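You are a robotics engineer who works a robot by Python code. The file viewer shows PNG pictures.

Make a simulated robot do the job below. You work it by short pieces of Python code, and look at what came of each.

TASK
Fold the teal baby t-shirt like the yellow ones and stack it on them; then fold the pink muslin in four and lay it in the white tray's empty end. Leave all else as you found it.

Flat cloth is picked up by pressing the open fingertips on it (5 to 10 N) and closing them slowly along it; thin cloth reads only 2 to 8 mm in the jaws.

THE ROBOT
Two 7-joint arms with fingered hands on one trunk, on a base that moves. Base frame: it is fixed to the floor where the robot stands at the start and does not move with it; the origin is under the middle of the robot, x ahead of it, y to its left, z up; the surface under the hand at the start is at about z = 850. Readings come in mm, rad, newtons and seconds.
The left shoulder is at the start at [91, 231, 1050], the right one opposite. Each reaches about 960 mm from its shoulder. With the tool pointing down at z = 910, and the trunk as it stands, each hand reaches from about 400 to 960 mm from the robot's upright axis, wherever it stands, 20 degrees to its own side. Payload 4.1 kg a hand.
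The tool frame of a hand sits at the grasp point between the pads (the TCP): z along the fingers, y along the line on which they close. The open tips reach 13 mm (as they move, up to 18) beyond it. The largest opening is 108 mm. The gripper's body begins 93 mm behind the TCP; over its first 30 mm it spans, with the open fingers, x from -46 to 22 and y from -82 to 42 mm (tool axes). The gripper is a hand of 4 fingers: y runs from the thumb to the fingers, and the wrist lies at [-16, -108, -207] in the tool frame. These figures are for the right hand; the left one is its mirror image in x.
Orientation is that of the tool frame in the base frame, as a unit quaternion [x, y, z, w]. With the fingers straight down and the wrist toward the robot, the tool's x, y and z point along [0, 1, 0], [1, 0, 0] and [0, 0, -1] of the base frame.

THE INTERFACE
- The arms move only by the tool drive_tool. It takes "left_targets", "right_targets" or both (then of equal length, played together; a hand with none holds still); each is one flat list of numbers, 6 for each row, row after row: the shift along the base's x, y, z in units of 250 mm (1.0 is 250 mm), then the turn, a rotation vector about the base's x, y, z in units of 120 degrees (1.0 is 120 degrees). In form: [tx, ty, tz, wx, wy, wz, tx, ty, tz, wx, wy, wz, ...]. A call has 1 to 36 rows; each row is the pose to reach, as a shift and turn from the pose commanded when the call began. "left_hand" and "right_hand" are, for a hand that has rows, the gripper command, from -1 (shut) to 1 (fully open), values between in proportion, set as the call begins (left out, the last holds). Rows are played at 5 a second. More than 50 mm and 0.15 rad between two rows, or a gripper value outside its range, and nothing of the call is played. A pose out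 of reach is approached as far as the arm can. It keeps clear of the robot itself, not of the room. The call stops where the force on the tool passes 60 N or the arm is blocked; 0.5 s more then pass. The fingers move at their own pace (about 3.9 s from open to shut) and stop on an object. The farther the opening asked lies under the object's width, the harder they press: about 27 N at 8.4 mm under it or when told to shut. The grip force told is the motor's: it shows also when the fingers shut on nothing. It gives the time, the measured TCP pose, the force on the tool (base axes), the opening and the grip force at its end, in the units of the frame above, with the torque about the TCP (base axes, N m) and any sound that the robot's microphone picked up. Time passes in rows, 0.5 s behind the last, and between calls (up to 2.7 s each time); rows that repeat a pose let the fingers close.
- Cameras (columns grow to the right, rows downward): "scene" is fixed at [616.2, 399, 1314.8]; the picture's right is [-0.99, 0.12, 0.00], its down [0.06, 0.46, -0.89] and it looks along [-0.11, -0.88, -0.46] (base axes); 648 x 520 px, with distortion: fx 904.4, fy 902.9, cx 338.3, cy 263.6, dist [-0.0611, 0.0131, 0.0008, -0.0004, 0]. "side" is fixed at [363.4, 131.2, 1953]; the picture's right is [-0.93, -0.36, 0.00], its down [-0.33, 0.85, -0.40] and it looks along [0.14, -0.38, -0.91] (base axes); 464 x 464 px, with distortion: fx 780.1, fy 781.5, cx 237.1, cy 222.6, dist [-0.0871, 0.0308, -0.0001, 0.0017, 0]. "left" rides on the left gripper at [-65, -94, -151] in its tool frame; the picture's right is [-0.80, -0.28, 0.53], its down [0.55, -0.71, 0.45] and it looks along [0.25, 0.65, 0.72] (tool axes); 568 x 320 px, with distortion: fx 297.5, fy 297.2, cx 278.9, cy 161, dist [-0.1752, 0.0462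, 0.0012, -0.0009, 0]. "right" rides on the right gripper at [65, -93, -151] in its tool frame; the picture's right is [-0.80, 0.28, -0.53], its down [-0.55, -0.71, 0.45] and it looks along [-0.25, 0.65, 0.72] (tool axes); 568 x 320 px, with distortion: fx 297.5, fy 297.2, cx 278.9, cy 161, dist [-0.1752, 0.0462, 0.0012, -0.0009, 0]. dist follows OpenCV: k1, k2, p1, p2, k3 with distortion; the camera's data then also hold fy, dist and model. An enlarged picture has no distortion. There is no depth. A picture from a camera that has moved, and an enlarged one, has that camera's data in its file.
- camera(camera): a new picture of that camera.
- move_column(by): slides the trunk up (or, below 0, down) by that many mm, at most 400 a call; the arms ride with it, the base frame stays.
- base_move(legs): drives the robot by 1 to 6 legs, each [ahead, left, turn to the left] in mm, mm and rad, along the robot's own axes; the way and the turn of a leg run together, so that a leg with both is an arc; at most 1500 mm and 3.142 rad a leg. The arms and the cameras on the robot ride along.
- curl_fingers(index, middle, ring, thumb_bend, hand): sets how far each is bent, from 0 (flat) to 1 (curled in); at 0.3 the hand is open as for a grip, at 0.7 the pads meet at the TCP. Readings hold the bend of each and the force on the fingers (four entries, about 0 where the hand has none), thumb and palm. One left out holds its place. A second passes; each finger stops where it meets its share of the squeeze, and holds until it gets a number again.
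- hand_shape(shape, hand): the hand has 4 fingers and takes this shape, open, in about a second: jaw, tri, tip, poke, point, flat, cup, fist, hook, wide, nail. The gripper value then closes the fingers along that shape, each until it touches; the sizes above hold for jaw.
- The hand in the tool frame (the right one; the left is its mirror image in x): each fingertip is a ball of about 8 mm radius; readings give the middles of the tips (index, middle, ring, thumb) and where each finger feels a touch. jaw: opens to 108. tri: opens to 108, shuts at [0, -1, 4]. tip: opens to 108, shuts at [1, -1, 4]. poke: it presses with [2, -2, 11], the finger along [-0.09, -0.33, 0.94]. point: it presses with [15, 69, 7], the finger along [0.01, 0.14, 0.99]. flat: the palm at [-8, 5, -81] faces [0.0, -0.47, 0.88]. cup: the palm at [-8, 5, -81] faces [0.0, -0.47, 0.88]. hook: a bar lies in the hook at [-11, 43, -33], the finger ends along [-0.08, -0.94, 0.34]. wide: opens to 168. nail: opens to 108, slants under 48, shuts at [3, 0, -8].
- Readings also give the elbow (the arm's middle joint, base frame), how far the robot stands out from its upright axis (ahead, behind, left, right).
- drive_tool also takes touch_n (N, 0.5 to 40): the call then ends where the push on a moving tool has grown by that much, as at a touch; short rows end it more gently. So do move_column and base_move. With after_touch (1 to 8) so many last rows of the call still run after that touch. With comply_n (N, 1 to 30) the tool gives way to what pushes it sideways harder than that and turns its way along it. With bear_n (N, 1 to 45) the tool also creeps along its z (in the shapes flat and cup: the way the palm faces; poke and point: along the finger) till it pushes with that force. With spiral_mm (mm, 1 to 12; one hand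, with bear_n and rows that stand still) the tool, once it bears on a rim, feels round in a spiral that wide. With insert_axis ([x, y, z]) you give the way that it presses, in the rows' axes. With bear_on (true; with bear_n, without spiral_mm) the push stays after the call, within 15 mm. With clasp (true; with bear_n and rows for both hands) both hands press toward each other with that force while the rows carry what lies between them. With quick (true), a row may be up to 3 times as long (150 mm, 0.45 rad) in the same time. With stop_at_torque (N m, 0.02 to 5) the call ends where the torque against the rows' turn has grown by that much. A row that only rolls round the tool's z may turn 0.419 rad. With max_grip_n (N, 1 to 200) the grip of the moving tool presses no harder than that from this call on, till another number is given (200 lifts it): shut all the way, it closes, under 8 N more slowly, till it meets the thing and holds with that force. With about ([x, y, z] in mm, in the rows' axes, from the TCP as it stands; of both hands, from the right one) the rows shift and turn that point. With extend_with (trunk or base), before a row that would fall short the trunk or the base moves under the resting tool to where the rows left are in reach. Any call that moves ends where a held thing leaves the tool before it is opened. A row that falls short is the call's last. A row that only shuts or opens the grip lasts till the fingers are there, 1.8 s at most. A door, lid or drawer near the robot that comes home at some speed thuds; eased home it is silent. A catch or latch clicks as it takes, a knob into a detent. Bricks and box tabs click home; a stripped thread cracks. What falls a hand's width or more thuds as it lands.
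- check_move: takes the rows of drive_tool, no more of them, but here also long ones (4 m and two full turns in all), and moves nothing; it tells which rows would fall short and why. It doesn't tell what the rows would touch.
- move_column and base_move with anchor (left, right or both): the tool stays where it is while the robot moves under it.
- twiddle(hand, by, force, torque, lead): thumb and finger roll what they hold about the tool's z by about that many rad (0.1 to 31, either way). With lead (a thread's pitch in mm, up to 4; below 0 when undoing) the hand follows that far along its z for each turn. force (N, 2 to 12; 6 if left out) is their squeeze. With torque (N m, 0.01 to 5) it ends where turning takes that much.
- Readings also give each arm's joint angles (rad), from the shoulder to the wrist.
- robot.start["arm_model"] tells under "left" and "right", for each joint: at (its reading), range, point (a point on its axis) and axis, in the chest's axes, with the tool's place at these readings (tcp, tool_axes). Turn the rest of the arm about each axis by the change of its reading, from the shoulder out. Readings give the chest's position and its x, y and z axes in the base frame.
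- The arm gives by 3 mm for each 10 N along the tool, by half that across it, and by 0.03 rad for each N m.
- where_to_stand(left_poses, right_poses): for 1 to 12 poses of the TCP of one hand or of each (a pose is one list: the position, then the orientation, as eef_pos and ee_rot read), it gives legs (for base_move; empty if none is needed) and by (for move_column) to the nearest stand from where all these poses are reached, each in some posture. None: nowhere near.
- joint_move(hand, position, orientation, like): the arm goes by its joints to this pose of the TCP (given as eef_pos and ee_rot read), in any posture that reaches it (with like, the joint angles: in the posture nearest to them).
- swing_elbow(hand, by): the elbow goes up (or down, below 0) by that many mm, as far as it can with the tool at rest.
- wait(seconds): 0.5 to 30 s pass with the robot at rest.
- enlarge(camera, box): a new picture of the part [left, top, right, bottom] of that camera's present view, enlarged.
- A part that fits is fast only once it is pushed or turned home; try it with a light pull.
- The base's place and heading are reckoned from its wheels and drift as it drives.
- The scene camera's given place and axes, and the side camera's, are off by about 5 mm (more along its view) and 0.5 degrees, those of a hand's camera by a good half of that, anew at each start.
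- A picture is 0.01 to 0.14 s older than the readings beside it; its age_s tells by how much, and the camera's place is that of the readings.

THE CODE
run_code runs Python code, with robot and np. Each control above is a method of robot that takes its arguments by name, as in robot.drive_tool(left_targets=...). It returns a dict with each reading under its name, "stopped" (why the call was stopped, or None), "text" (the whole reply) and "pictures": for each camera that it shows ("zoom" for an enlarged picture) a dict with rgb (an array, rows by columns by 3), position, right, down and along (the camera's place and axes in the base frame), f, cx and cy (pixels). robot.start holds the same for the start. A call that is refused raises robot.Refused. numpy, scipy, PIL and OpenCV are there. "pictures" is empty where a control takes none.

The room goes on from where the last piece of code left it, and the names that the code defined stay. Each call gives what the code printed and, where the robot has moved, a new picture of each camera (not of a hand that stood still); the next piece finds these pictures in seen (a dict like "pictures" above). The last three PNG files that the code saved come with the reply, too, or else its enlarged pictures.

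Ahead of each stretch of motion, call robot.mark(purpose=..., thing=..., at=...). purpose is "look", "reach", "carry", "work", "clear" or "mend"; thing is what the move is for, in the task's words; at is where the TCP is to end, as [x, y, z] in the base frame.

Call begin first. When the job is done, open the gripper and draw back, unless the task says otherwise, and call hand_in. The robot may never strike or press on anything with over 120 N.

Request:
begin()

```text
The code runs in /workdir/runs/start0.
time_s: 0.0
left_eef_pos: [562.0, -1.2, 1025.5]
left_ee_rot: [0.707, 0.707, 0.0, -0.001]
left_wrist_force: [0.0, 0.0, 0.0]
left_torque: [0.0, 0.0, 0.0]
left_finger_gap: 107.7
left_gripper_force: 0.1
left_shape: jaw
left_bend: [0.3, 0.3, 0.3, 0.3]
left_finger forces: [0.0, 0.1, 0.0, 0.0, 0.0, 0.1]
left_fingertips: [[-9.0, 61.2, 3.9], [10.0, 61.5, 4.1], [27.9, 61.6, -0.3], [6.3, -61.2, 2.4]]
left_joint angles: [1.824, 0.778, -1.112, 1.751, -1.803, 1.656, -1.803]
left_elbow: [429.0, 345.0, 1192.0]
right_eef_pos: [403.0, -392.5, 1056.3]
right_ee_rot: [0.707, 0.707, -0.001, -0.002]
right_wrist_force: [0.0, 0.0, 0.0]
right_torque: [0.0, 0.0, 0.0]
right_finger_gap: 108.0
right_gripper_force: 0.1
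right_shape: jaw
right_bend: [0.3, 0.3, 0.3, 0.3]
right_finger forces: [0.1, 0.0, 0.2, 0.0, 0.0, 0.0]
right_fingertips: [[9.3, 62.2, 3.6], [-9.5, 62.4, 4.4], [-27.7, 62.2, -0.3], [-7.6, -61.5, 2.1]]
right_joint angles: [0.075, 1.696, 0.686, 2.056, -1.438, 1.625, -2.56]
right_elbow: [100.0, -616.0, 1094.0]
trunk travel left (down, up): [-531.0, 409.0]
robot x, y, heading: [1.5, 2.3, -0.001]
stands out: [640.0, 290.0, 410.0, 690.0]
chest position: [3.3, -1.7, 1023.8]
chest axes: [[1.0, 0.0, -0.0032], [0.0, 1.0, 0.0016], [0.0032, -0.0016, 1.0]]
at 0 s; pictures: scene, right, left, side
```

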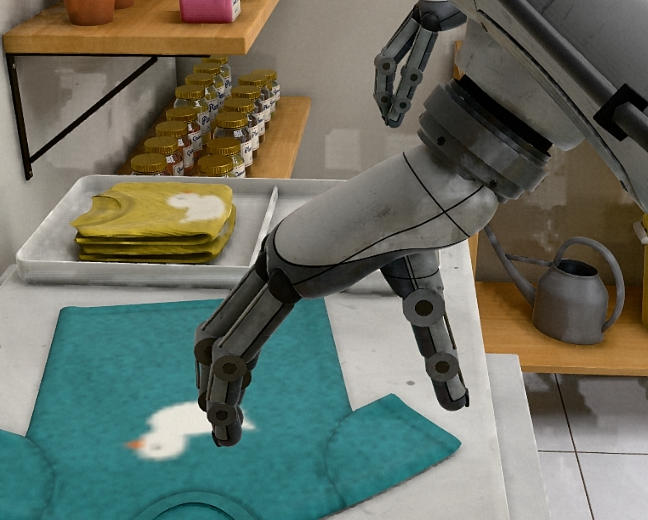

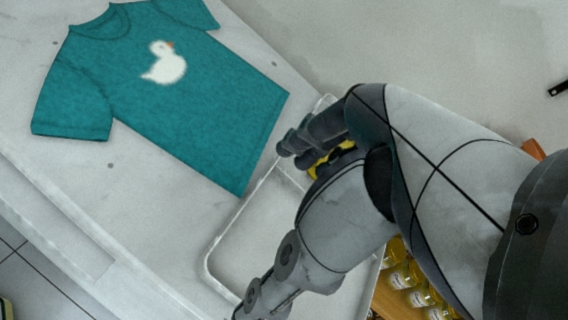

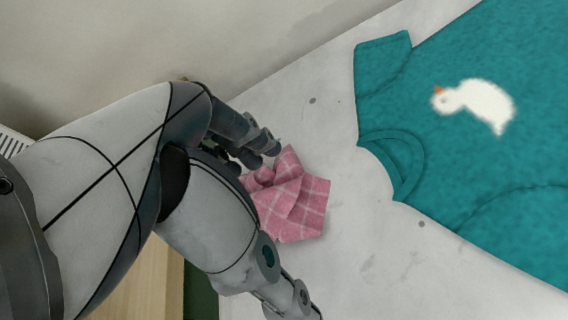

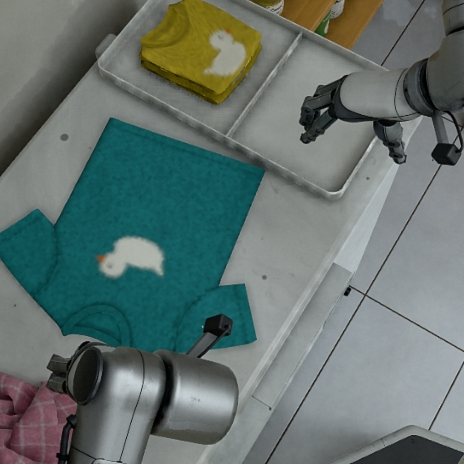

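```python
import numpy as np, cv2
from PIL import Image
print(robot.start.keys())
for k,v in robot.start['pictures'].items():
    print(k,{a:(b if a!='rgb' else b.shape) for a,b in v.items()})
print(robot.start['arm_model'])
r=robot.enlarge(camera='side',box=[110,0,300,130])
print(r['text'])
r=robot.enlarge(camera='scene',box=[40,160,280,290])
```

```text
dict_keys(['stopped', 'text', 'time_s', 'left_eef_pos', 'left_ee_rot', 'left_wrist_force', 'left_torque', 'left_finger_gap', 'left_gripper_force', 'left_shape', 'left_bend', 'left_finger forces', 'left_fingertips', 'left_joint angles', 'left_elbow', 'right_eef_pos', 'right_ee_rot', 'right_wrist_force', 'right_torque', 'right_finger_gap', 'right_gripper_force', 'right_shape', 'right_bend', 'right_finger forces', 'right_fingertips', 'right_joint angles', 'right_elbow', 'trunk travel left (down, up)', 'robot x, y, heading', 'stands out', 'chest position', 'chest axes', 'pictures', 'arm_model'])
scene {'position': array([ 616.2,  399. , 1314.8]), 'right': array([-0.9922,  0.1246,  0.    ]), 'down': array([ 0.0575,  0.4581, -0.887 ]), 'along': array([-0.1105, -0.8801, -0.4617]), 'f': 904.4, 'cx': 338.3, 'cy': 263.6, 'fy': 902.9, 'dist': array([-0.0611,  0.0131,  0.0008, -0.0004,  0.    ]), 'model': 'radial', 'age_s': 0.107, 'rgb': (520, 648, 3)}
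right {'position': array([ 309.5, -326.8, 1207.5]), 'right': array([ 0.2834, -0.799 ,  0.5304]), 'down': array([-0.7086, -0.5471, -0.4457]), 'along': array([ 0.6462, -0.2495, -0.7212]), 'f': 297.5, 'cx': 278.9, 'cy': 161.0, 'fy': 297.2, 'dist': array([-0.1752,  0.0462,  0.0012, -0.0009,  0.    ]), 'model': 'radial', 'age_s': 0.028, 'rgb': (320, 568, 3)}
left {'position': array([ 469. ,  -66.2, 1176.9]), 'right': array([-0.2848, -0.7969, -0.5329]), 'down': array([-0.7054,  0.5506, -0.4464]), 'along': array([ 0.6491,  0.2488, -0.7188]), 'f': 297.5, 'cx': 278.9, 'cy': 161.0, 'fy': 297.2, 'dist': array([-0.1752,  0.0462,  0.0012, -0.0009,  0.    ]), 'model': 'radial', 'age_s': 0.037, 'rgb': (320, 568, 3)}
side {'position': array([ 363.4,  131.2, 1953. ]), 'right': array([-0.934 , -0.3574,  0.    ]), 'down': array([-0.3269,  0.8543, -0.404 ]), 'along': array([ 0.1444, -0.3773, -0.9147]), 'f': 780.1, 'cx': 237.1, 'cy': 222.6, 'fy': 781.5, 'dist': array([-0.0871,  0.0308, -0.0001,  0.0017,  0.    ]), 'model': 'radial', 'age_s': 0.094, 'rgb': (464, 464, 3)}
{'left': {'at': [1.82352, 0.77807, -1.11125, 1.75022, -1.80327, 1.65684, -1.80223], 'range': [[-1.15192, 2.96706], [-0.40143, 2.56563], [-2.56563, 2.56563], [0.03491, 2.51327], [-2.86234, 2.86234], [-2.00713, 2.00713], [-3.00197, 3.00197]], 'point': [[66.7, 167.3, 0.2], [87.7, 232.9, 26.2], [186.3, 276.0, 66.4], [425.5, 347.4, 168.9], [467.5, 251.5, 203.4], [446.1, 18.9, 211.9], [479.5, 18.8, 168.2]], 'axis': [[0.0009, -0.9558, -0.2939], [-0.2529, -0.2846, 0.9247], [-0.8586, -0.3745, -0.3501], [0.4245, -0.1363, -0.8951], [-0.1297, 0.9693, -0.209], [0.7742, 0.2307, 0.5894], [-0.6061, 0.0018, 0.7954]], 'slides': [False, False, False, False, False, False, False], 'tcp': [555.5, 2.2, 5.6], 'tool_axes': [[0.0, 1.0, -0.0023], [1.0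, 0.0, 0.0054], [0.0054, -0.0023, -1.0]]}, 'right': {'at': [0.07592, 1.69629, 0.68522, 2.0567, -1.43798, 1.62473, -2.56022], 'range': [[-1.15192, 2.96706], [-0.40143, 2.56563], [-2.56563, 2.56563], [0.03491, 2.51327], [-2.86234, 2.86234], [-2.00713, 2.00713], [-3.00197, 3.00197]], 'point': [[66.7, -164.0, 0.8], [68.4, -237.5, 1.0], [69.8, -351.5, 15.6], [96.1, -614.2, 71.3], [173.9, -582.4, 142.6], [287.5, -404.7, 243.4], [320.7, -404.8, 199.5]], 'axis': [[-0.0009, -0.9549, 0.2971], [-0.9969, -0.0225, -0.0756], [0.0128, -0.9918, 0.1274], [-0.6911, 0.0833, 0.7179], [0.633, 0.5491, 0.5457], [-0.4372, 0.8353, -0.3334], [0.6038, -0.0021, -0.7971]], 'slides': [False, False, False, False, False, False, False], 'tcp': [396.3, -389.0, 36.6], 'tool_axes': [[0.0007, 1.0, -0.0021], [1.0, -0.0007, 0.0025], [0.0025, -0.0021, -1.0]]}}
2.42 times; it has an f, cx and cy of its own
at 0 s; pictures: 002_zoom.png, 003_zoom.png
```

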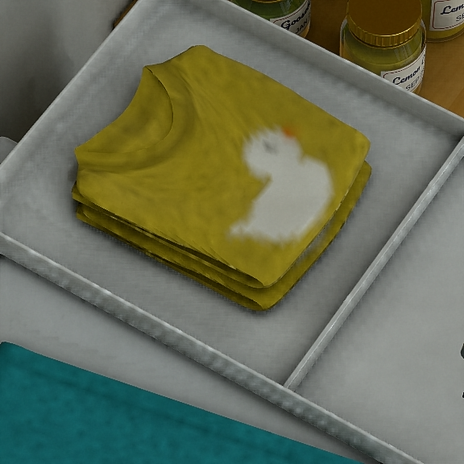

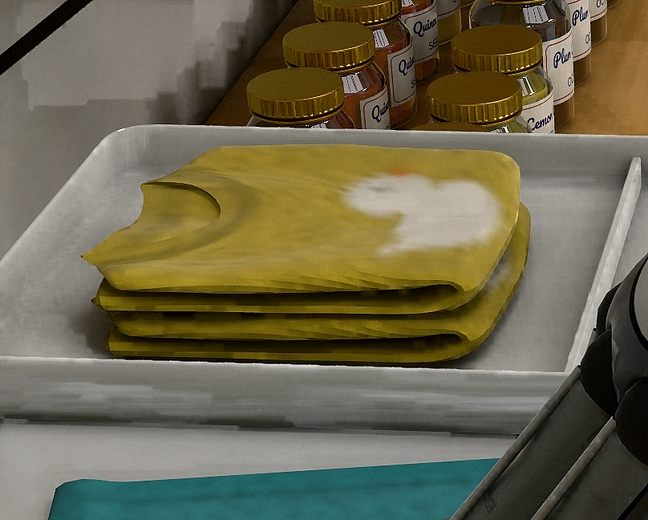

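```python
def K(c): return np.array([[c['f'],0,c['cx']],[0,c.get('fy',c['f']),c['cy']],[0,0,1.]])
def D(c): return np.array(c['dist'],float) if c.get('dist') is not None else np.zeros(5)
def Rm(c):
    R=np.array([c['right'],c['down'],c['along']],float)
    u,s,vt=np.linalg.svd(R); return u@vt
def proj(c,P):
    P=np.asarray(P,float).reshape(-1,3)
    q=(P-c['position'])@Rm(c).T
    x=q[:,0]/q[:,2]; y=q[:,1]/q[:,2]
    k1,k2,p1,p2,k3=D(c); r2=x*x+y*y
    f=1+k1*r2+k2*r2*r2+k3*r2**3
    xd=x*f+2*p1*x*y+p2*(r2+2*x*x); yd=y*f+p1*(r2+2*y*y)+2*p2*x*y
    k=K(c); uv=np.c_[k[0,0]*xd+k[0,2],k[1,1]*yd+k[1,2]]
    uv[(q[:,2]<=1)|(r2>2.2)]=-1e4
    return uv
def ray(c,uv):
    p=cv2.undistortPointsIter(np.array(uv,float).reshape(-1,1,2),K(c),D(c),None,None,(cv2.TERM_CRITERIA_COUNT|cv2.TERM_CRITERIA_EPS,50,1e-8)).reshape(-1,2)
    d=np.c_[p,np.ones(len(p))]@Rm(c); return d/np.linalg.norm(d,axis=1,keepdims=True)
def onz(c,uv,z):
    d=ray(c,uv); t=(z-c['position'][2])/d[:,2]; return c['position']+d*t[:,None]
def tri(*obs):
    A=np.zeros((3,3)); b=np.zeros(3)
    for c,uv in obs:
        d=ray(c,uv)[0]; M=np.eye(3)-np.outer(d,d); A+=M; b+=M@c['position']
    p=np.linalg.solve(A,b)
    return p,[float(np.linalg.norm(np.cross(p-c['position'],ray(c,uv)[0]))) for c,uv in obs]
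def ortho(c,z,xr=(300,900),yr=(-650,450),s=1.0,grid=True,name=None):
    # picture: up=+x, left=+y
    xs=np.arange(xr[1],xr[0],-1/s); ys=np.arange(yr[1],yr[0],-1/s)
    Y,X=np.meshgrid(ys,xs); uv=proj(c,np.c_[X.ravel(),Y.ravel(),np.full(X.size,z)]).astype(np.float32)
    im=cv2.remap(np.ascontiguousarray(c['rgb']),uv[:,0].reshape(X.shape),uv[:,1].reshape(X.shape),cv2.INTER_CUBIC)
    if grid:
        ov=im.copy()
        for x in range(int(np.ceil(xr[0]/50))*50,int(xr[1]),50):
            v=int(round((xr[1]-x)*s)); cv2.line(ov,(0,v),(im.shape[1],v),(255,255,255) if x%100 else (255,60,60),1)
        for y in range(int(np.ceil(yr[0]/50))*50,int(yr[1]),50):
            u=int(round((yr[1]-y)*s)); cv2.line(ov,(u,0),(u,im.shape[0]),(255,255,255) if y%100 else (255,60,60),1)
        im=cv2.addWeighted(ov,0.35,im,0.65,0)
        for x in range(int(np.ceil(xr[0]/50))*50,int(xr[1]),50):
            cv2.putText(im,str(x),(2,int((xr[1]-x)*s)-2),0,0.38,(255,255,0),1)
        for y in range(int(np.ceil(yr[0]/50))*50,int(yr[1]),50):
            cv2.putText(im,str(y),(int((yr[1]-y)*s)+2,11),0,0.38,(255,255,0),1)
    if name: Image.fromarray(im).save(name)
    return im
S=robot.start['pictures']
for n in ['side','left','right']: ortho(S[n],850,name=f'o_{n}.png')
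# shirt hem corners, tray corners
print(tri((S['side'],(110,118)),(S['scene'],(61,308)),(S['right'],(290,93))))
print(tri((S['side'],(265,170)),(S['right'],(241,198))))
print(tri((S['side'],(245,283)),(S['scene'],(393,393)),(S['right'],(108,141))))
print(tri((S['side'],(257,341)),(S['scene'],(461,442)),(S['right'],(31,134))))
```

```text
(array([ 797.96980852, -420.09013808,  853.05490181]), [2.9736618902464147, 0.698793142514916, 2.5628393270333567])
(array([ 526.09963073, -417.90989629,  859.2906904 ]), [2.464083061700784, 2.464083061700677])
(array([ 490.32555705, -231.70017903,  856.41174015]), [2.005253519486814, 1.8290591616461698, 1.2345901730219904])
(array([ 445.20604106, -158.17233098,  854.35141724]), [1.9854823369160144, 1.9631604662711621, 0.34735952630572287])
at 0 s; pictures: o_side.png, o_left.png, o_right.png
```

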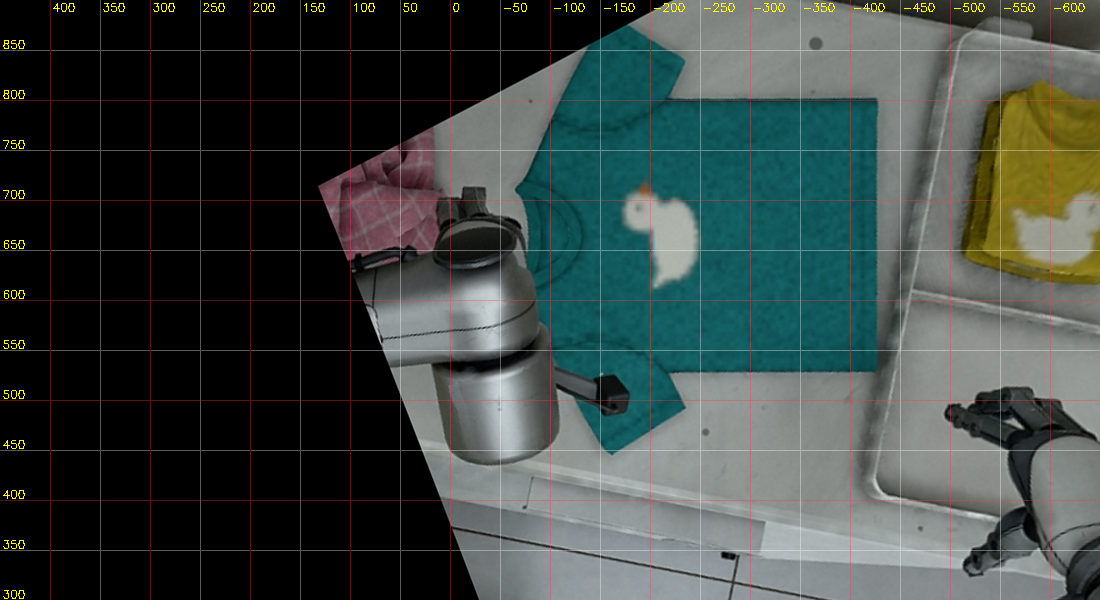

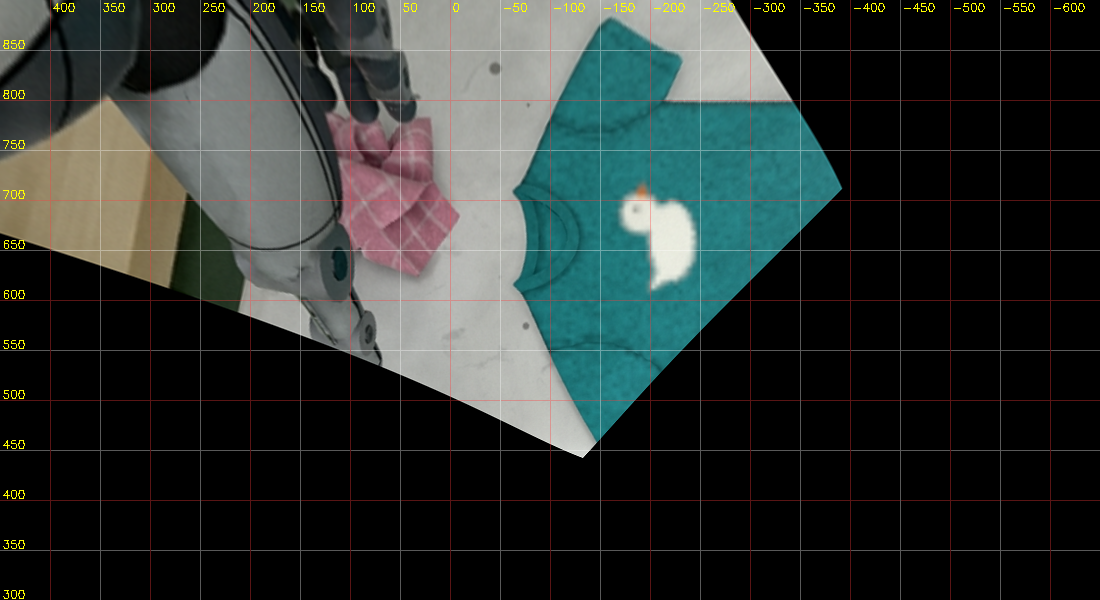

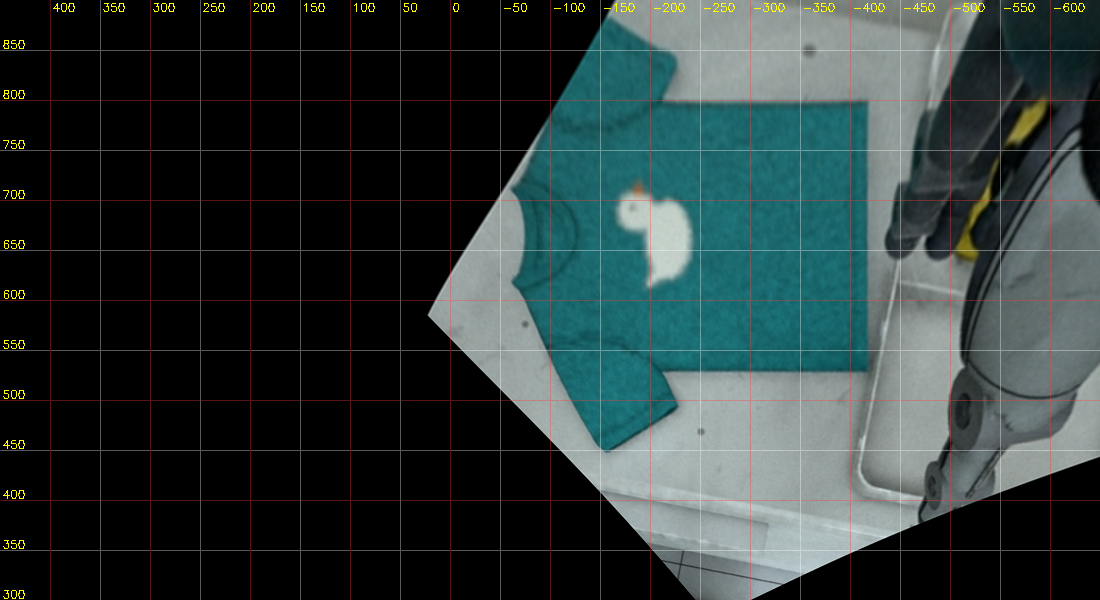

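```python
z1=robot.enlarge(camera='side',box=[125,0,275,110])['pictures']['zoom']
z2=robot.enlarge(camera='scene',box=[60,170,250,280])['pictures']['zoom']
print({a:(b if a!='rgb' else b.shape) for a,b in z1.items()})
Image.fromarray(z1['rgb']).resize((z1['rgb'].shape[1]*2,z1['rgb'].shape[0]*2),Image.LANCZOS).save('a.png')
Image.fromarray(z2['rgb']).resize((z2['rgb'].shape[1]*2,z2['rgb'].shape[0]*2),Image.LANCZOS).save('b.png')
ortho(S['side'],870,xr=(280,950),yr=(-850,-300),s=1.4,name='c.png')
```

```text
{'position': array([ 363.4,  131.2, 1953. ]), 'right': array([-0.934 , -0.3574,  0.    ]), 'down': array([-0.3269,  0.8543, -0.404 ]), 'along': array([ 0.1444, -0.3773, -0.9147]), 'f': 2391.9, 'cx': 347.3, 'cy': 748.3, 'age_s': 0.094, 'rgb': (464, 464, 3)}
at 0 s; pictures: a.png, b.png, c.png
```

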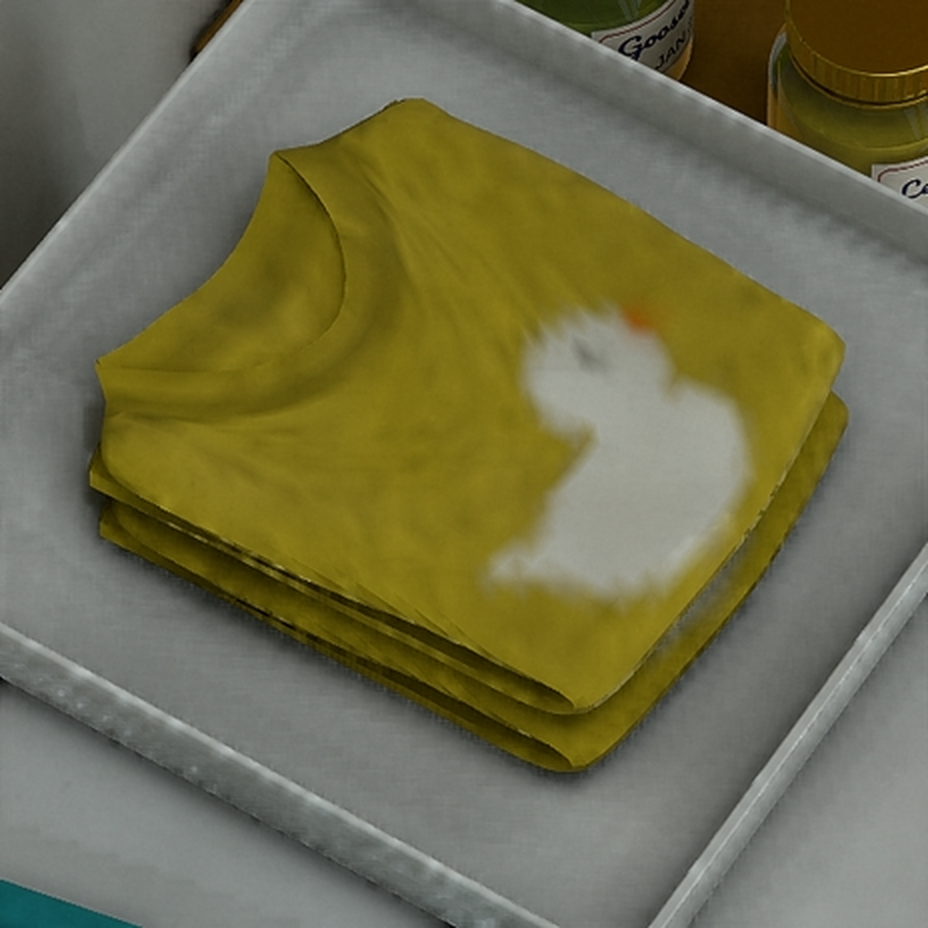

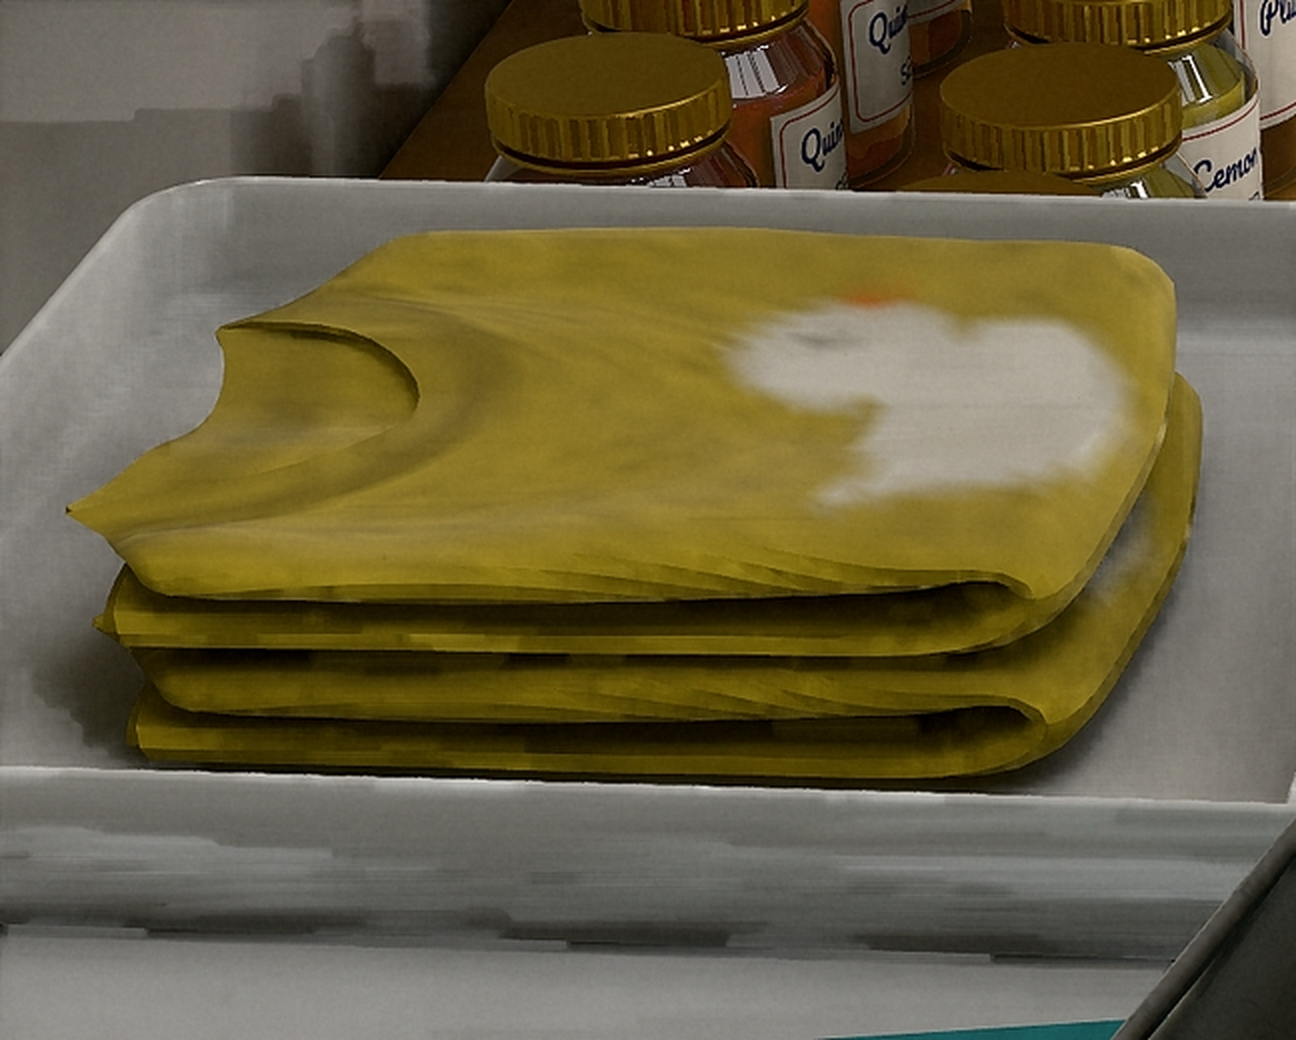

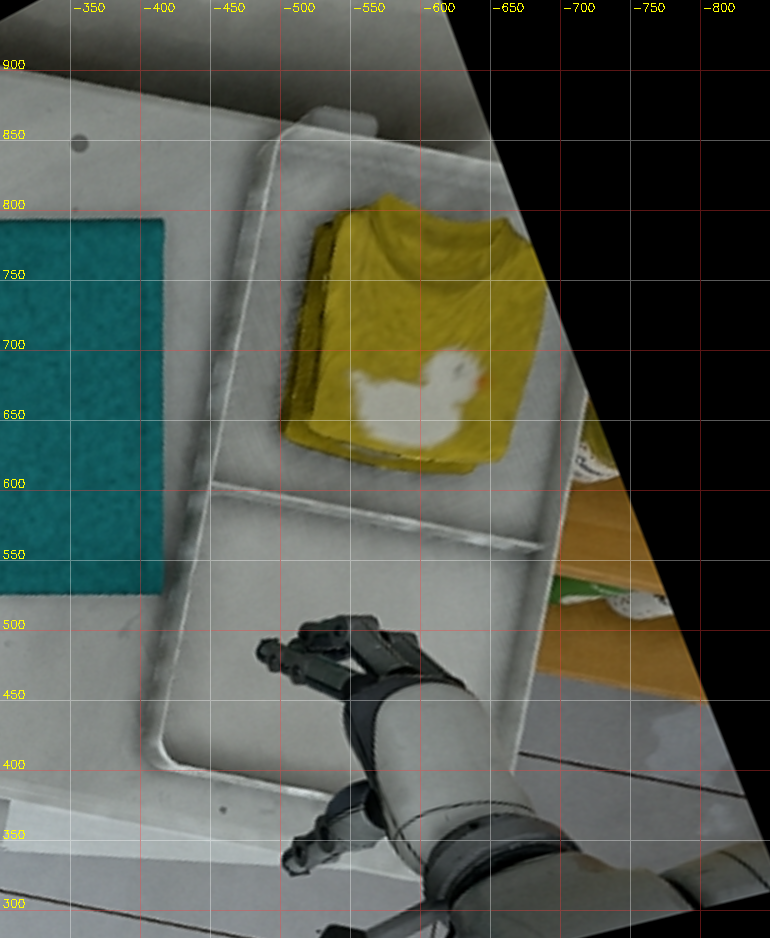

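```python
def T(a,b): 
    p,e=tri((z1,(a[0]/2,a[1]/2)),(z2,(b[0]/2,b[1]/2))); return np.round(p,1),np.round(e,1)
print('neck near',T((97,362),(68,511)))
print('neck far',T((273,153),(218,329)))
print('beak',T((636,318),(875,298)))
print('eye',T((587,352),(822,340)))
print('tail',T((487,578),(820,500)))
print('top far corner',T((415,99),(415,234)))
print('fold far corner',T((843,345),(1168,275)))
print('fold near corner',T((590,705),(1040,595)))
print('shoulder near',T((110,470),(160,590)))
print('bottom hem near',T((100,535),(145,758)))
print('bottom fold near',T((575,770),(1000,772)))
print('divider near',T((655,926),(1290,800)))
for n,b in [('left',[230,120,350,260]),('side',[0,360,100,464])]:
    robot.enlarge(camera=n,box=b)
ortho(S['left'],855,xr=(450,1050),yr=(-250,350),s=1.4,name='c.png')
```

```text
neck near (array([ 806.6, -571. ,  878.4]), array([1.1, 1.1]))
neck far (array([ 791.7, -657.5,  874. ]), array([0.6, 0.6]))
beak (array([ 672.4, -633.5,  884. ]), array([1., 1.]))
eye (array([ 681.4, -619.4,  882.3]), array([0.8, 0.8]))
tail (array([ 678.3, -537.7,  888.1]), array([0.2, 0.2]))
top far corner (array([ 758.7, -684.6,  880.1]), array([1.2, 1.2]))
fold far corner (array([ 618.7, -649.6,  878.6]), array([0.2, 0.2]))
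fold near corner (array([ 641.7, -516.7,  878.1]), array([0.8, 0.8]))
shoulder near (array([ 788.4, -539.8,  877.6]), array([1.8, 1.8]))
bottom hem near (array([ 794.2, -537.5,  847.9]), array([1.6, 1.6]))
bottom fold near (array([ 648.5, -516.2,  845.4]), array([2.8, 2.8]))
divider near (array([ 603.9, -467.8,  863.2]), array([0.2, 0.2]))
at 0 s; pictures: c.png
```

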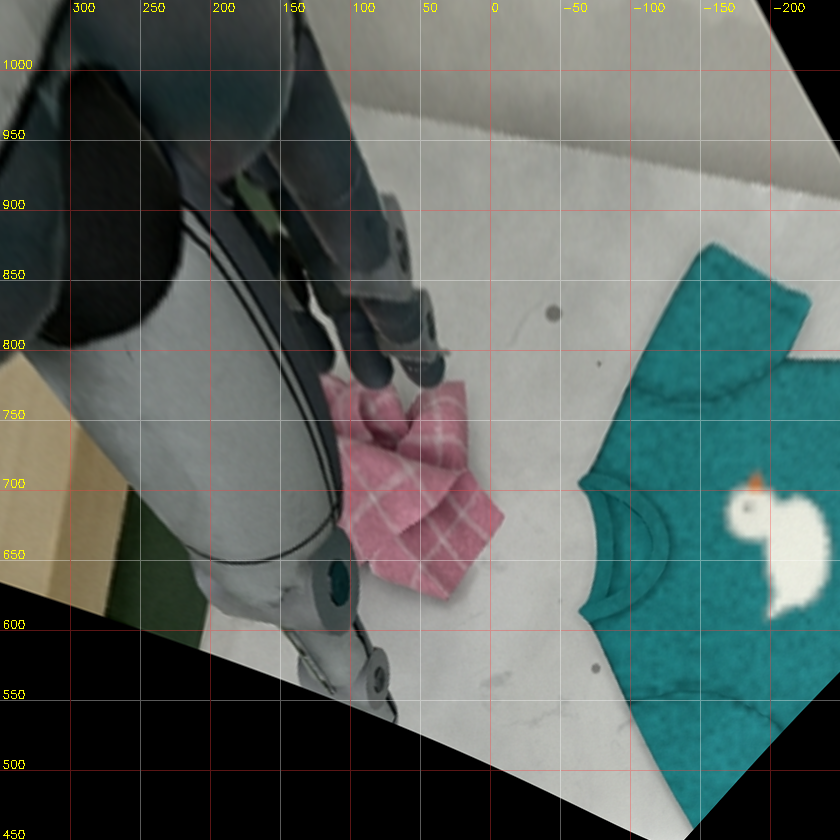

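```python
from scipy.spatial.transform import Rotation as Rot, Slerp
from scipy.interpolate import PchipInterpolator, CubicSpline
R0=Rot.from_matrix(np.array([[0,1,0],[1,0,0],[0,0,-1.]]).T)
def ori(yaw=0,pitch=0,roll=0):
    # pitch>0: fingers lean toward the hand's own +y (away from the wrist)
    return Rot.from_euler('z',yaw,degrees=True)*Rot.from_euler('y',-pitch,degrees=True)*Rot.from_euler('x',roll,degrees=True)*R0
st=dict(robot.start)
def upd(r):
    global st
    for k,v in r.items():
        if k not in('pictures',): st[k]=v
    return r
def pose(h): return np.array(st[h+'_eef_pos'],float),Rot.from_quat(st[h+'_ee_rot'])
def show(r=None):
    if r is not None: print('stopped:',r['stopped'],'t',r['time_s'])
    for h in('left','right'):
        print(h,st[h+'_eef_pos'],'F',st[h+'_wrist_force'],'gap',st[h+'_finger_gap'],'grip',st[h+'_gripper_force'],'ff',st[h+'_finger forces'],'q',np.round(st[h+'_joint angles'],2))
def gap(mm): return float(np.clip(mm/54.-1,-1,1))
def path(h,wps,n=None,times=None,ease=True,start=None):
    # wps: list of (pos,Rot or None); smooth path from the present pose
    p0,r0=start or pose(h)
    P=[p0];Q=[r0]
    for p,r in wps: P.append(np.array(p,float)); Q.append(r if r is not None else Q[-1])
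    P=np.array(P)
    if times is None:
        d=[max(np.linalg.norm(P[i+1]-P[i]),250*(Q[i+1]*Q[i].inv()).magnitude(),1e-3) for i in range(len(P)-1)]
        t=np.r_[0,np.cumsum(d)]
    else: t=np.r_[0,times].astype(float)
    t/=t[-1]
    u=np.arange(1,n+1)/n
    if ease: u=0.5*u+0.5*(0.5-0.5*np.cos(np.pi*u))
    u=np.clip(u,0,1)
    pos=PchipInterpolator(t,P)(u) if len(P)>2 else P[0]+np.outer(u,P[1]-P[0])
    rot=Slerp(t,Rot.concatenate(Q))(u)
    return [(pos[i],rot[i]) for i in range(n)]
def rows(h,seq,start=None):
    p0,r0=start or pose(h); out=[]; prev=np.zeros(3)
    for p,r in seq:
        w=(r*r0.inv()).as_rotvec(); a=np.linalg.norm(w)
        if a>1e-6:
            w2=w*(1-2*np.pi/a)
            if np.linalg.norm(w2-prev)<np.linalg.norm(w-prev): w=w2
        prev=w
        out+=list((np.array(p)-p0)/250)+list(w/np.radians(120))
    return [float(x) for x in out]
def go(L=None,R=None,check=False,**kw):
    a={}
    if L is not None: a['left_targets']=rows('left',L)
    if R is not None: a['right_targets']=rows('right',R)
    if check:
        r=robot.check_move(**a); print(r['text']); return r
    r=upd(robot.drive_tool(**a,**kw)); show(r); return r
def hold(h,n): return [pose(h)]*n
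def sv(im,name,s=1):
    I=Image.fromarray(im); I.resize((int(I.width*s),int(I.height*s)),Image.LANCZOS).save(name)
Ls=[((595,-108,890),ori()),((595,-108,868),ori()),((600,-108,1020),ori()),((600,-108,1170),ori()),((450,-108,1160),ori()),((600,-108,1000),ori(0,-10)),((720,-108,880),ori(0,-30))]
Rs=[((p[0],-392,p[2]),r) for p,r in Ls]
go([(np.array(p),r) for p,r in Ls],[(np.array(p),r) for p,r in Rs],check=True)
for yaw in(-90,90):
    print(yaw); go(None,[((667,-241,950),ori(yaw/2)),((667,-241,870),ori(yaw)),((667,-241,1080),ori(yaw)),((790,-615,1080),ori(yaw+79)),((640,-585,905),ori(yaw+79))],check=True)
```

```text
right hand would fall short: row 7 (row 7: joint 7 at its end (1 is at the shoulder); short by 24.0 mm and 0.052 rad; another posture of the arm reaches the last pose; with extend_with the robot looks for a place from which the rows are in reach)
left fingertips at the last pose, as now bent (base frame): [[770.0, -116.0, 847.0], [771.0, -97.0, 846.0], [773.0, -79.0, 850.0], [665.0, -100.0, 910.0]]
right fingertips at the last pose, as now bent (base frame): [[770.0, -382.0, 847.0], [771.0, -401.0, 847.0], [773.0, -419.0, 850.0], [665.0, -398.0, 910.0]]
-90
right hand would fall short: row 4, 5 (row 4: joint 7 at its end (1 is at the shoulder); short by 60.0 mm and 0.209 rad; another posture of the arm reaches the last pose; with extend_with the robot looks for a place from which the rows are in reach)
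right fingertips at the last pose, as now bent (base frame): [[700.0, -587.0, 902.0], [698.0, -606.0, 902.0], [694.0, -623.0, 906.0], [578.0, -579.0, 904.0]]
90
right hand would fall short: row 1, 2, 3, 4, 5 (row 1: joint 7 at its end (1 is at the shoulder); short by 107.0 mm and 0.262 rad; no clear posture reaches the last pose from here; it does with the base 100.0 mm ahead and 0.0 to the left; it does with the tool turned by [-0.105, -0.506, 0.0] rad about the base axes; with extend_with the robot looks for a place from which the rows are in reach)
right fingertips at the last pose, as now bent (base frame): [[577.0, -581.0, 902.0], [580.0, -562.0, 902.0], [583.0, -545.0, 906.0], [700.0, -589.0, 904.0]]
at 0 s; pictures: scene, side
```

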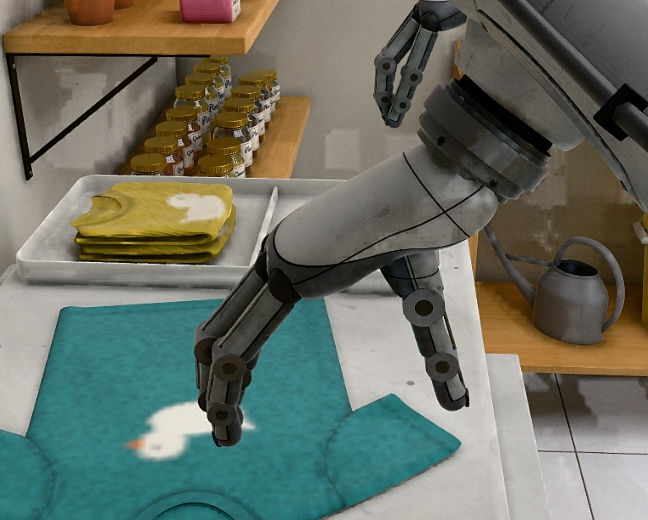

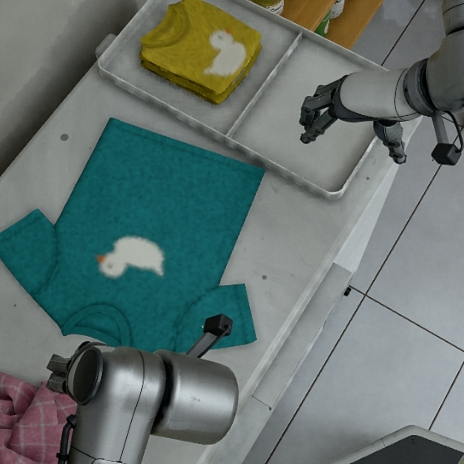

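```python
from scipy.optimize import least_squares
AM=robot.start['arm_model']
def fk(h,q,chest=None,axes=None,pts=False):
    m=AM[h]; R=np.eye(3); t=np.zeros(3); PP=[]
    for i in range(7):
        a=np.array(m['axis'][i]); a=a/np.linalg.norm(a); p=np.array(m['point'][i])
        PP.append(R@p+t)
        Ri=Rot.from_rotvec(a*(q[i]-m['at'][i])).as_matrix()
        t=t+R@(p-Ri@p); R=R@Ri
    C=np.array(chest if chest is not None else st['chest position']); A=np.array(axes if axes is not None else st['chest axes']).T
    p=C+A@(R@np.array(m['tcp'])+t); Rt=A@R@np.array(m['tool_axes']).T
    if pts: return [C+A@x for x in PP]+[p]
    return p,Rot.from_matrix(Rt)
def ik(h,p,r,q0,chest=None,axes=None,w=0.3,lim=0.05):
    rg=np.array(AM[h]['range']); lo,hi=rg[:,0]+lim,rg[:,1]-lim
    def f(q):
        a,b=fk(h,q,chest,axes); return np.r_[a-p,300*(b*r.inv()).as_rotvec(),w*(q-q0)]
    s=least_squares(f,np.clip(q0,lo+1e-4,hi-1e-4),bounds=(lo,hi)); return s.x,np.linalg.norm(s.fun[:6])
for h in('left','right'): print(fk(h,st[h+'_joint angles'])[0], np.round(fk(h,st[h+'_joint angles'],pts=True)))
q0=np.array(st['right_joint angles'])
for name,p,r in [('grasp',(595,-392,868),ori()),('lay',(720,-392,880),ori(0,-25)),('yaw-90',(667,-241,868),ori(-90)),('yaw90',(667,-400,868),ori(90)),('stack',(640,-585,905),ori(-11)),('stackhigh',(790,-615,1080),ori(-11)),('stackhigh+20',(790,-615,1080),ori(-11,20))]:
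    print(name)
    for qq in (q0,np.r_[q0[:4],q0[4]+np.pi,-q0[5],q0[6]+np.pi]):
        q,e=ik('right',np.array(p),r,qq); print('  ',np.round(q,2),round(e,1),np.round(fk('right',q,pts=True)[3]))
q0=np.array(st['left_joint angles'])
for name,p,r in [('grasp',(595,-108,868),ori()),('lay',(720,-108,880),ori(0,-25)),('yaw-90',(667,-241,868),ori(-90))]:
    q,e=ik('left',np.array(p),r,q0); print(name,np.round(q,2),round(e,1),np.round(fk('left',q,pts=True)[3]))
```

```text
[5.58563303e+02 3.21210891e-01 1.02746673e+03] [[  70.  166. 1024.]
 [  91.  231. 1050.]
 [ 190.  274. 1090.]
 [ 429.  345. 1192.]
 [ 471.  249. 1226.]
 [ 450.   17. 1234.]
 [ 483.   17. 1190.]
 [ 559.    0. 1027.]]
[ 399.75414291 -390.98337506 1058.52761497] [[  70. -166. 1024.]
 [  72. -239. 1024.]
 [  73. -353. 1039.]
 [ 100. -616. 1094.]
 [ 178. -584. 1165.]
 [ 292. -407. 1266.]
 [ 325. -407. 1222.]
 [ 400. -391. 1059.]]
grasp
   [ 0.56  1.17 -0.07  1.82 -2.06  1.52 -2.73] 0.0 [ 239. -574.  928.]
   [ 0.51  1.13 -0.19  2.17  0.97 -1.58  0.76] 0.0 [ 235. -568.  905.]
lay
   [ 1.41  1.09 -1.2   0.96 -1.57  1.45 -2.95] 13.9 [ 379. -485. 1082.]
   [-1.1   2.52  0.97  1.58  1.94 -0.88  0.56] 82.2 [ 283. -484. 1214.]
yaw-90
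   [-1.1   2.52  1.15  1.68 -1.54  1.42 -0.87] 154.9 [ 282. -481. 1219.]
   [ 1.63  0.86 -1.52  1.72  1.49 -1.96  2.7 ] 0.0 [ 432. -395. 1120.]
yaw90
   [ 1.58  0.7  -2.52  0.08 -2.81 -1.91 -1.8 ] 53.0 [ 451. -367. 1062.]
   [ 0.95  0.88 -0.15  1.27  1.62 -1.96 -1.07] 0.0 [ 369. -481.  938.]
stack
   [ 0.95  1.61 -0.85  1.31 -1.56  1.02 -2.95] 2.1 [ 200. -600. 1088.]
   [ 0.56  1.26 -0.11  1.68  1.07 -1.45  0.47] 0.0 [ 225. -587.  956.]
stackhigh
   [-1.1   2.52  0.92  0.76 -1.08  0.87 -2.95] 101.5 [ 283. -485. 1213.]
   [-1.1   2.52  1.04  0.94  2.01 -0.88  0.23] 65.1 [ 283. -483. 1216.]
stackhigh+20
   [-1.1   2.43  0.89  0.89 -1.11  0.53 -2.95] 56.0 [ 259. -509. 1207.]
   [ 1.15  1.1  -0.27  1.11  0.88 -1.25  0.19] 0.0 [ 352. -516. 1037.]
grasp [ 1.69  0.44 -1.28  1.56 -2.06  1.51 -1.67] 0.0 [ 471.  239. 1105.]
lay [ 1.71  0.13 -1.11  0.4  -1.79  1.53 -2.54] 0.0 [ 458.  123. 1082.]
yaw-90 [ 1.85  0.36 -1.67  1.35 -1.57  0.49 -2.95] 144.7 [ 461.  193. 1147.]
at 0 s; pictures: none, as the robot has not moved
```

```python
# fast numeric IK with joint-limit margin
def fkJ(h,q):
    m=AM[h]; R=np.eye(3); t=np.zeros(3); PP=[];AA=[]
    for i in range(7):
        a=np.array(m['axis'][i]); a=a/np.linalg.norm(a); p=np.array(m['point'][i])
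        PP.append(R@p+t); AA.append(R@a)
        Ri=cv2.Rodrigues(a*(q[i]-m['at'][i]))[0]
        t=t+R@(p-Ri@p); R=R@Ri
    p=R@np.array(m['tcp'])+t; Rt=R@np.array(m['tool_axes']).T
    J=np.array([np.r_[np.cross(a,p-x),300*a] for a,x in zip(AA,PP)]).T
    return p,Rt,J,PP
def ik2(h,p,r,q0,base=(0,0,0),dz=0,it=120):
    B=Rot.from_euler('z',base[2],degrees=True).as_matrix()
    pc=B.T@(np.array(p)-[base[0],base[1],0])-[2,-3,1024+dz]; Rc=B.T@r.as_matrix()
    rg=np.array(AM[h]['range']); q=np.array(q0,float)
    for k in range(it):
        a,b,J,PP=fkJ(h,q); e=np.r_[pc-a,300*cv2.Rodrigues(Rc@b.T)[0].ravel()]
        n=np.linalg.norm(e)
        if n>60: e*=60/n
        Ji=J.T@np.linalg.inv(J@J.T+100*np.eye(6))
        g=np.exp(-(q-rg[:,0])/0.25)-np.exp(-(rg[:,1]-q)/0.25)
        N=np.eye(7)-np.linalg.pinv(J)@J
        q=np.clip(q+Ji@e+(0.15*N@g if k<it-15 else 0),rg[:,0],rg[:,1])
    return q,n,min((q-rg[:,0]).min(),(rg[:,1]-q).min())
qa=np.array(st['left_joint angles']); qb=np.r_[qa[:4],qa[4]+np.pi,-qa[5],qa[6]+np.pi]
for base,dz in [((0,0,0),0),((0,0,0),150),((-30,-220,-11),0),((-30,-220,-11),150),((-30,-220,-11),250)]:
    print(base,dz)
    for h,p in [('left',(720,-90,868)),('left',(720,-400,868)),('right',(615,-90,868)),('right',(615,-400,868))]:
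        for nm,qq in (('cur',qa),('flip',qb)):
            out=[]
            for sgn in(-1,1):
                q=qq
                for yaw in range(0,121,20):
                    q,e,mg=ik2(h,p,ori(sgn*yaw),q,base,dz,it=50)
                    if e<2 and mg>0.03: out.append(sgn*yaw)
            print('  ',h,p,nm,sorted(set(out)))
```

```text
(0, 0, 0) 0
   left (720, -90, 868) cur [-40, -20, 0, 20, 40, 60]
   left (720, -90, 868) flip [-100, -80, -60, -40, -20, 0, 20, 40, 60]
   left (720, -400, 868) cur []
   left (720, -400, 868) flip []
   right (615, -90, 868) cur [-120, -100, -80, -60, -40, -20, 0, 20, 40]
   right (615, -90, 868) flip [-120, -100, -80, -60, -40, -20, 0, 20, 40, 60, 80, 100, 120]
   right (615, -400, 868) cur [-120, -100, -80, -60, -40, -20, 0]
   right (615, -400, 868) flip [-120, -100, -80, -60, -40, -20, 0, 20, 40, 60, 80, 100, 120]
(0, 0, 0) 150
   left (720, -90, 868) cur [-40, -20, 0, 20, 40, 60]
   left (720, -90, 868) flip [-100, -80, -60, -40, -20, 0, 20, 40, 60]
   left (720, -400, 868) cur []
   left (720, -400, 868) flip []
   right (615, -90, 868) cur [-120, -100, -80, -60, -40, -20, 0, 20, 40]
   right (615, -90, 868) flip [-100, -80, -60, -40, -20, 0, 20, 40, 60, 80, 100, 120]
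   right (615, -400, 868) cur [-120, -100, -80, -60, -40, -20, 0]
   right (615, -400, 868) flip [-100, -80, -60, -40, -20, 0, 20, 40, 60, 80, 100, 120]
(-30, -220, -11) 0
   left (720, -90, 868) cur [-20, 0, 20, 40, 60, 80, 100, 120]
   left (720, -90, 868) flip [-120, -100, -80, -60, -40, -20, 0, 20, 40, 60, 80, 100, 120]
   left (720, -400, 868) cur [-40, -20, 0, 20, 40]
   left (720, -400, 868) flip [-100, -80, -60, -40, -20, 0, 20, 40, 60]
   right (615, -90, 868) cur [-60, -40, -20, 0, 20, 40]
   right (615, -90, 868) flip [-60, -40, -20, 0, 20, 40, 60, 80, 100, 120]
   right (615, -400, 868) cur [-120, -100, -80, -60, -40, -20, 0, 20]
   right (615, -400, 868) flip [-120, -100, -80, -60, -40, -20, 0, 20, 40, 60, 80, 100, 120]
(-30, -220, -11) 150
   left (720, -90, 868) cur [-20, 0, 20, 40, 60, 80, 100, 120]
   left (720, -90, 868) flip [-120, -100, -80, -60, -40, -20, 0, 20, 40, 60, 80, 100, 120]
   left (720, -400, 868) cur [-40, -20, 0, 20, 40]
   left (720, -400, 868) flip [-100, -80, -60, -40, -20, 0, 20, 40]
   right (615, -90, 868) cur [-40, -20, 0, 20, 40]
   right (615, -90, 868) flip [-60, -40, -20, 0, 20, 40, 60, 80, 100]
   right (615, -400, 868) cur [-120, -100, -80, -60, -40, -20, 0, 20]
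   right (615, -400, 868) flip [-120, -100, -80, -60, -40, -20, 0, 20, 40, 60, 80, 100, 120]
(-30, -220, -11) 250
   left (720, -90, 868) cur [-20, 0, 20, 40, 60, 80, 100]
   left (720, -90, 868) flip [-120, -100, -80, -60, -40, -20, 0, 20, 40, 60, 80, 100, 120]
   left (720, -400, 868) cur [-40, -20, 0, 20]
   left (720, -400, 868) flip [-80, -60, -40, -20, 0, 20, 40]
   right (615, -90, 868) cur [-20, 0, 20, 40]
   right (615, -90, 868) flip [-40, -20, 0, 20, 40, 60, 80, 100]
   right (615, -400, 868) cur [-120, -100, -80, -60, -40, -20, 0, 20]
   right (615, -400, 868) flip [-120, -100, -80, -60, -40, -20, 0, 20, 40, 60, 80, 100, 120]
at 0 s; pictures: none, as the robot has not moved
```

```python
robot.mark(purpose='reach',thing='teal baby t-shirt',at=[594,-108,890])
L=path('left',[((590,-98,935),ori()),((594,-108,892),ori())],n=10)
R=path('right',[((570,-390,950),ori(-4)),((594,-390,892),ori(-5))],n=10)
r=go(L,R,left_hand=gap(50),right_hand=gap(50))
print(r['text'])
```

```text
stopped: None t 3.2
left [593.7, -106.6, 892.8] F [0.2, -0.9, -1.0] gap 50.4 grip 0.0 ff [0.1, 0.0, 0.0, 0.0, 0.1, 0.0] q [ 1.74  0.46 -1.27  1.57 -2.01  1.53 -1.67]
right [593.4, -389.6, 893.0] F [-1.6, -1.9, -2.4] gap 50.4 grip 0.1 ff [0.1, 0.0, 0.0, 0.0, 0.1, 0.0] q [-0.69  2.4   0.44  1.75 -1.34  0.53 -2.46]
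time_s: 3.2
left_eef_pos: [593.7, -106.6, 892.8]
left_ee_rot: [0.707, 0.707, 0.0, -0.001]
left_wrist_force: [0.2, -0.9, -1.0]
left_torque: [0.18, -0.15, 0.16]
left_finger_gap: 50.4
left_gripper_force: 0.0
left_shape: jaw
left_bend: [0.51, 0.52, 0.51, 0.52]
left_finger forces: [0.1, 0.0, 0.0, 0.0, 0.1, 0.0]
left_fingertips: [[-9.2, 33.4, 4.0], [9.8, 32.5, 3.8], [27.3, 33.8, 0.5], [3.3, -32.7, 2.6]]
left_joint angles: [1.735, 0.464, -1.267, 1.571, -2.012, 1.529, -1.672]
left_elbow: [467.0, 242.0, 1126.0]
right_eef_pos: [593.4, -389.6, 893.0]
right_ee_rot: [0.738, 0.675, -0.001, 0.001]
right_wrist_force: [-1.6, -1.9, -2.4]
right_torque: [0.43, -0.46, 0.02]
right_finger_gap: 50.4
right_gripper_force: 0.1
right_shape: jaw
right_bend: [0.51, 0.52, 0.51, 0.51]
right_finger forces: [0.1, 0.0, 0.0, 0.0, 0.1, 0.0]
right_fingertips: [[8.5, 32.6, 3.8], [-10.5, 32.7, 4.2], [-26.2, 34.1, -0.2], [-2.7, -32.7, 2.2]]
right_joint angles: [-0.688, 2.4, 0.44, 1.749, -1.34, 0.534, -2.463]
right_elbow: [208.0, -506.0, 1258.0]
left joints allow a turn about the tool's z of: [1.047, -1.745]
right joints allow a turn about the tool's z of: [1.222, -0.175]
trunk travel left (down, up): [-531.0, 409.0]
robot x, y, heading: [1.5, 2.3, -0.001]
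stands out: [660.0, 290.0, 320.0, 590.0]
chest position: [4.1, -1.8, 1023.2]
chest axes: [[1.0, 0.0, -0.004], [0.0, 1.0, 0.0018], [0.004, -0.0018, 1.0]]
at 3 s; pictures: scene, right, left, side
```

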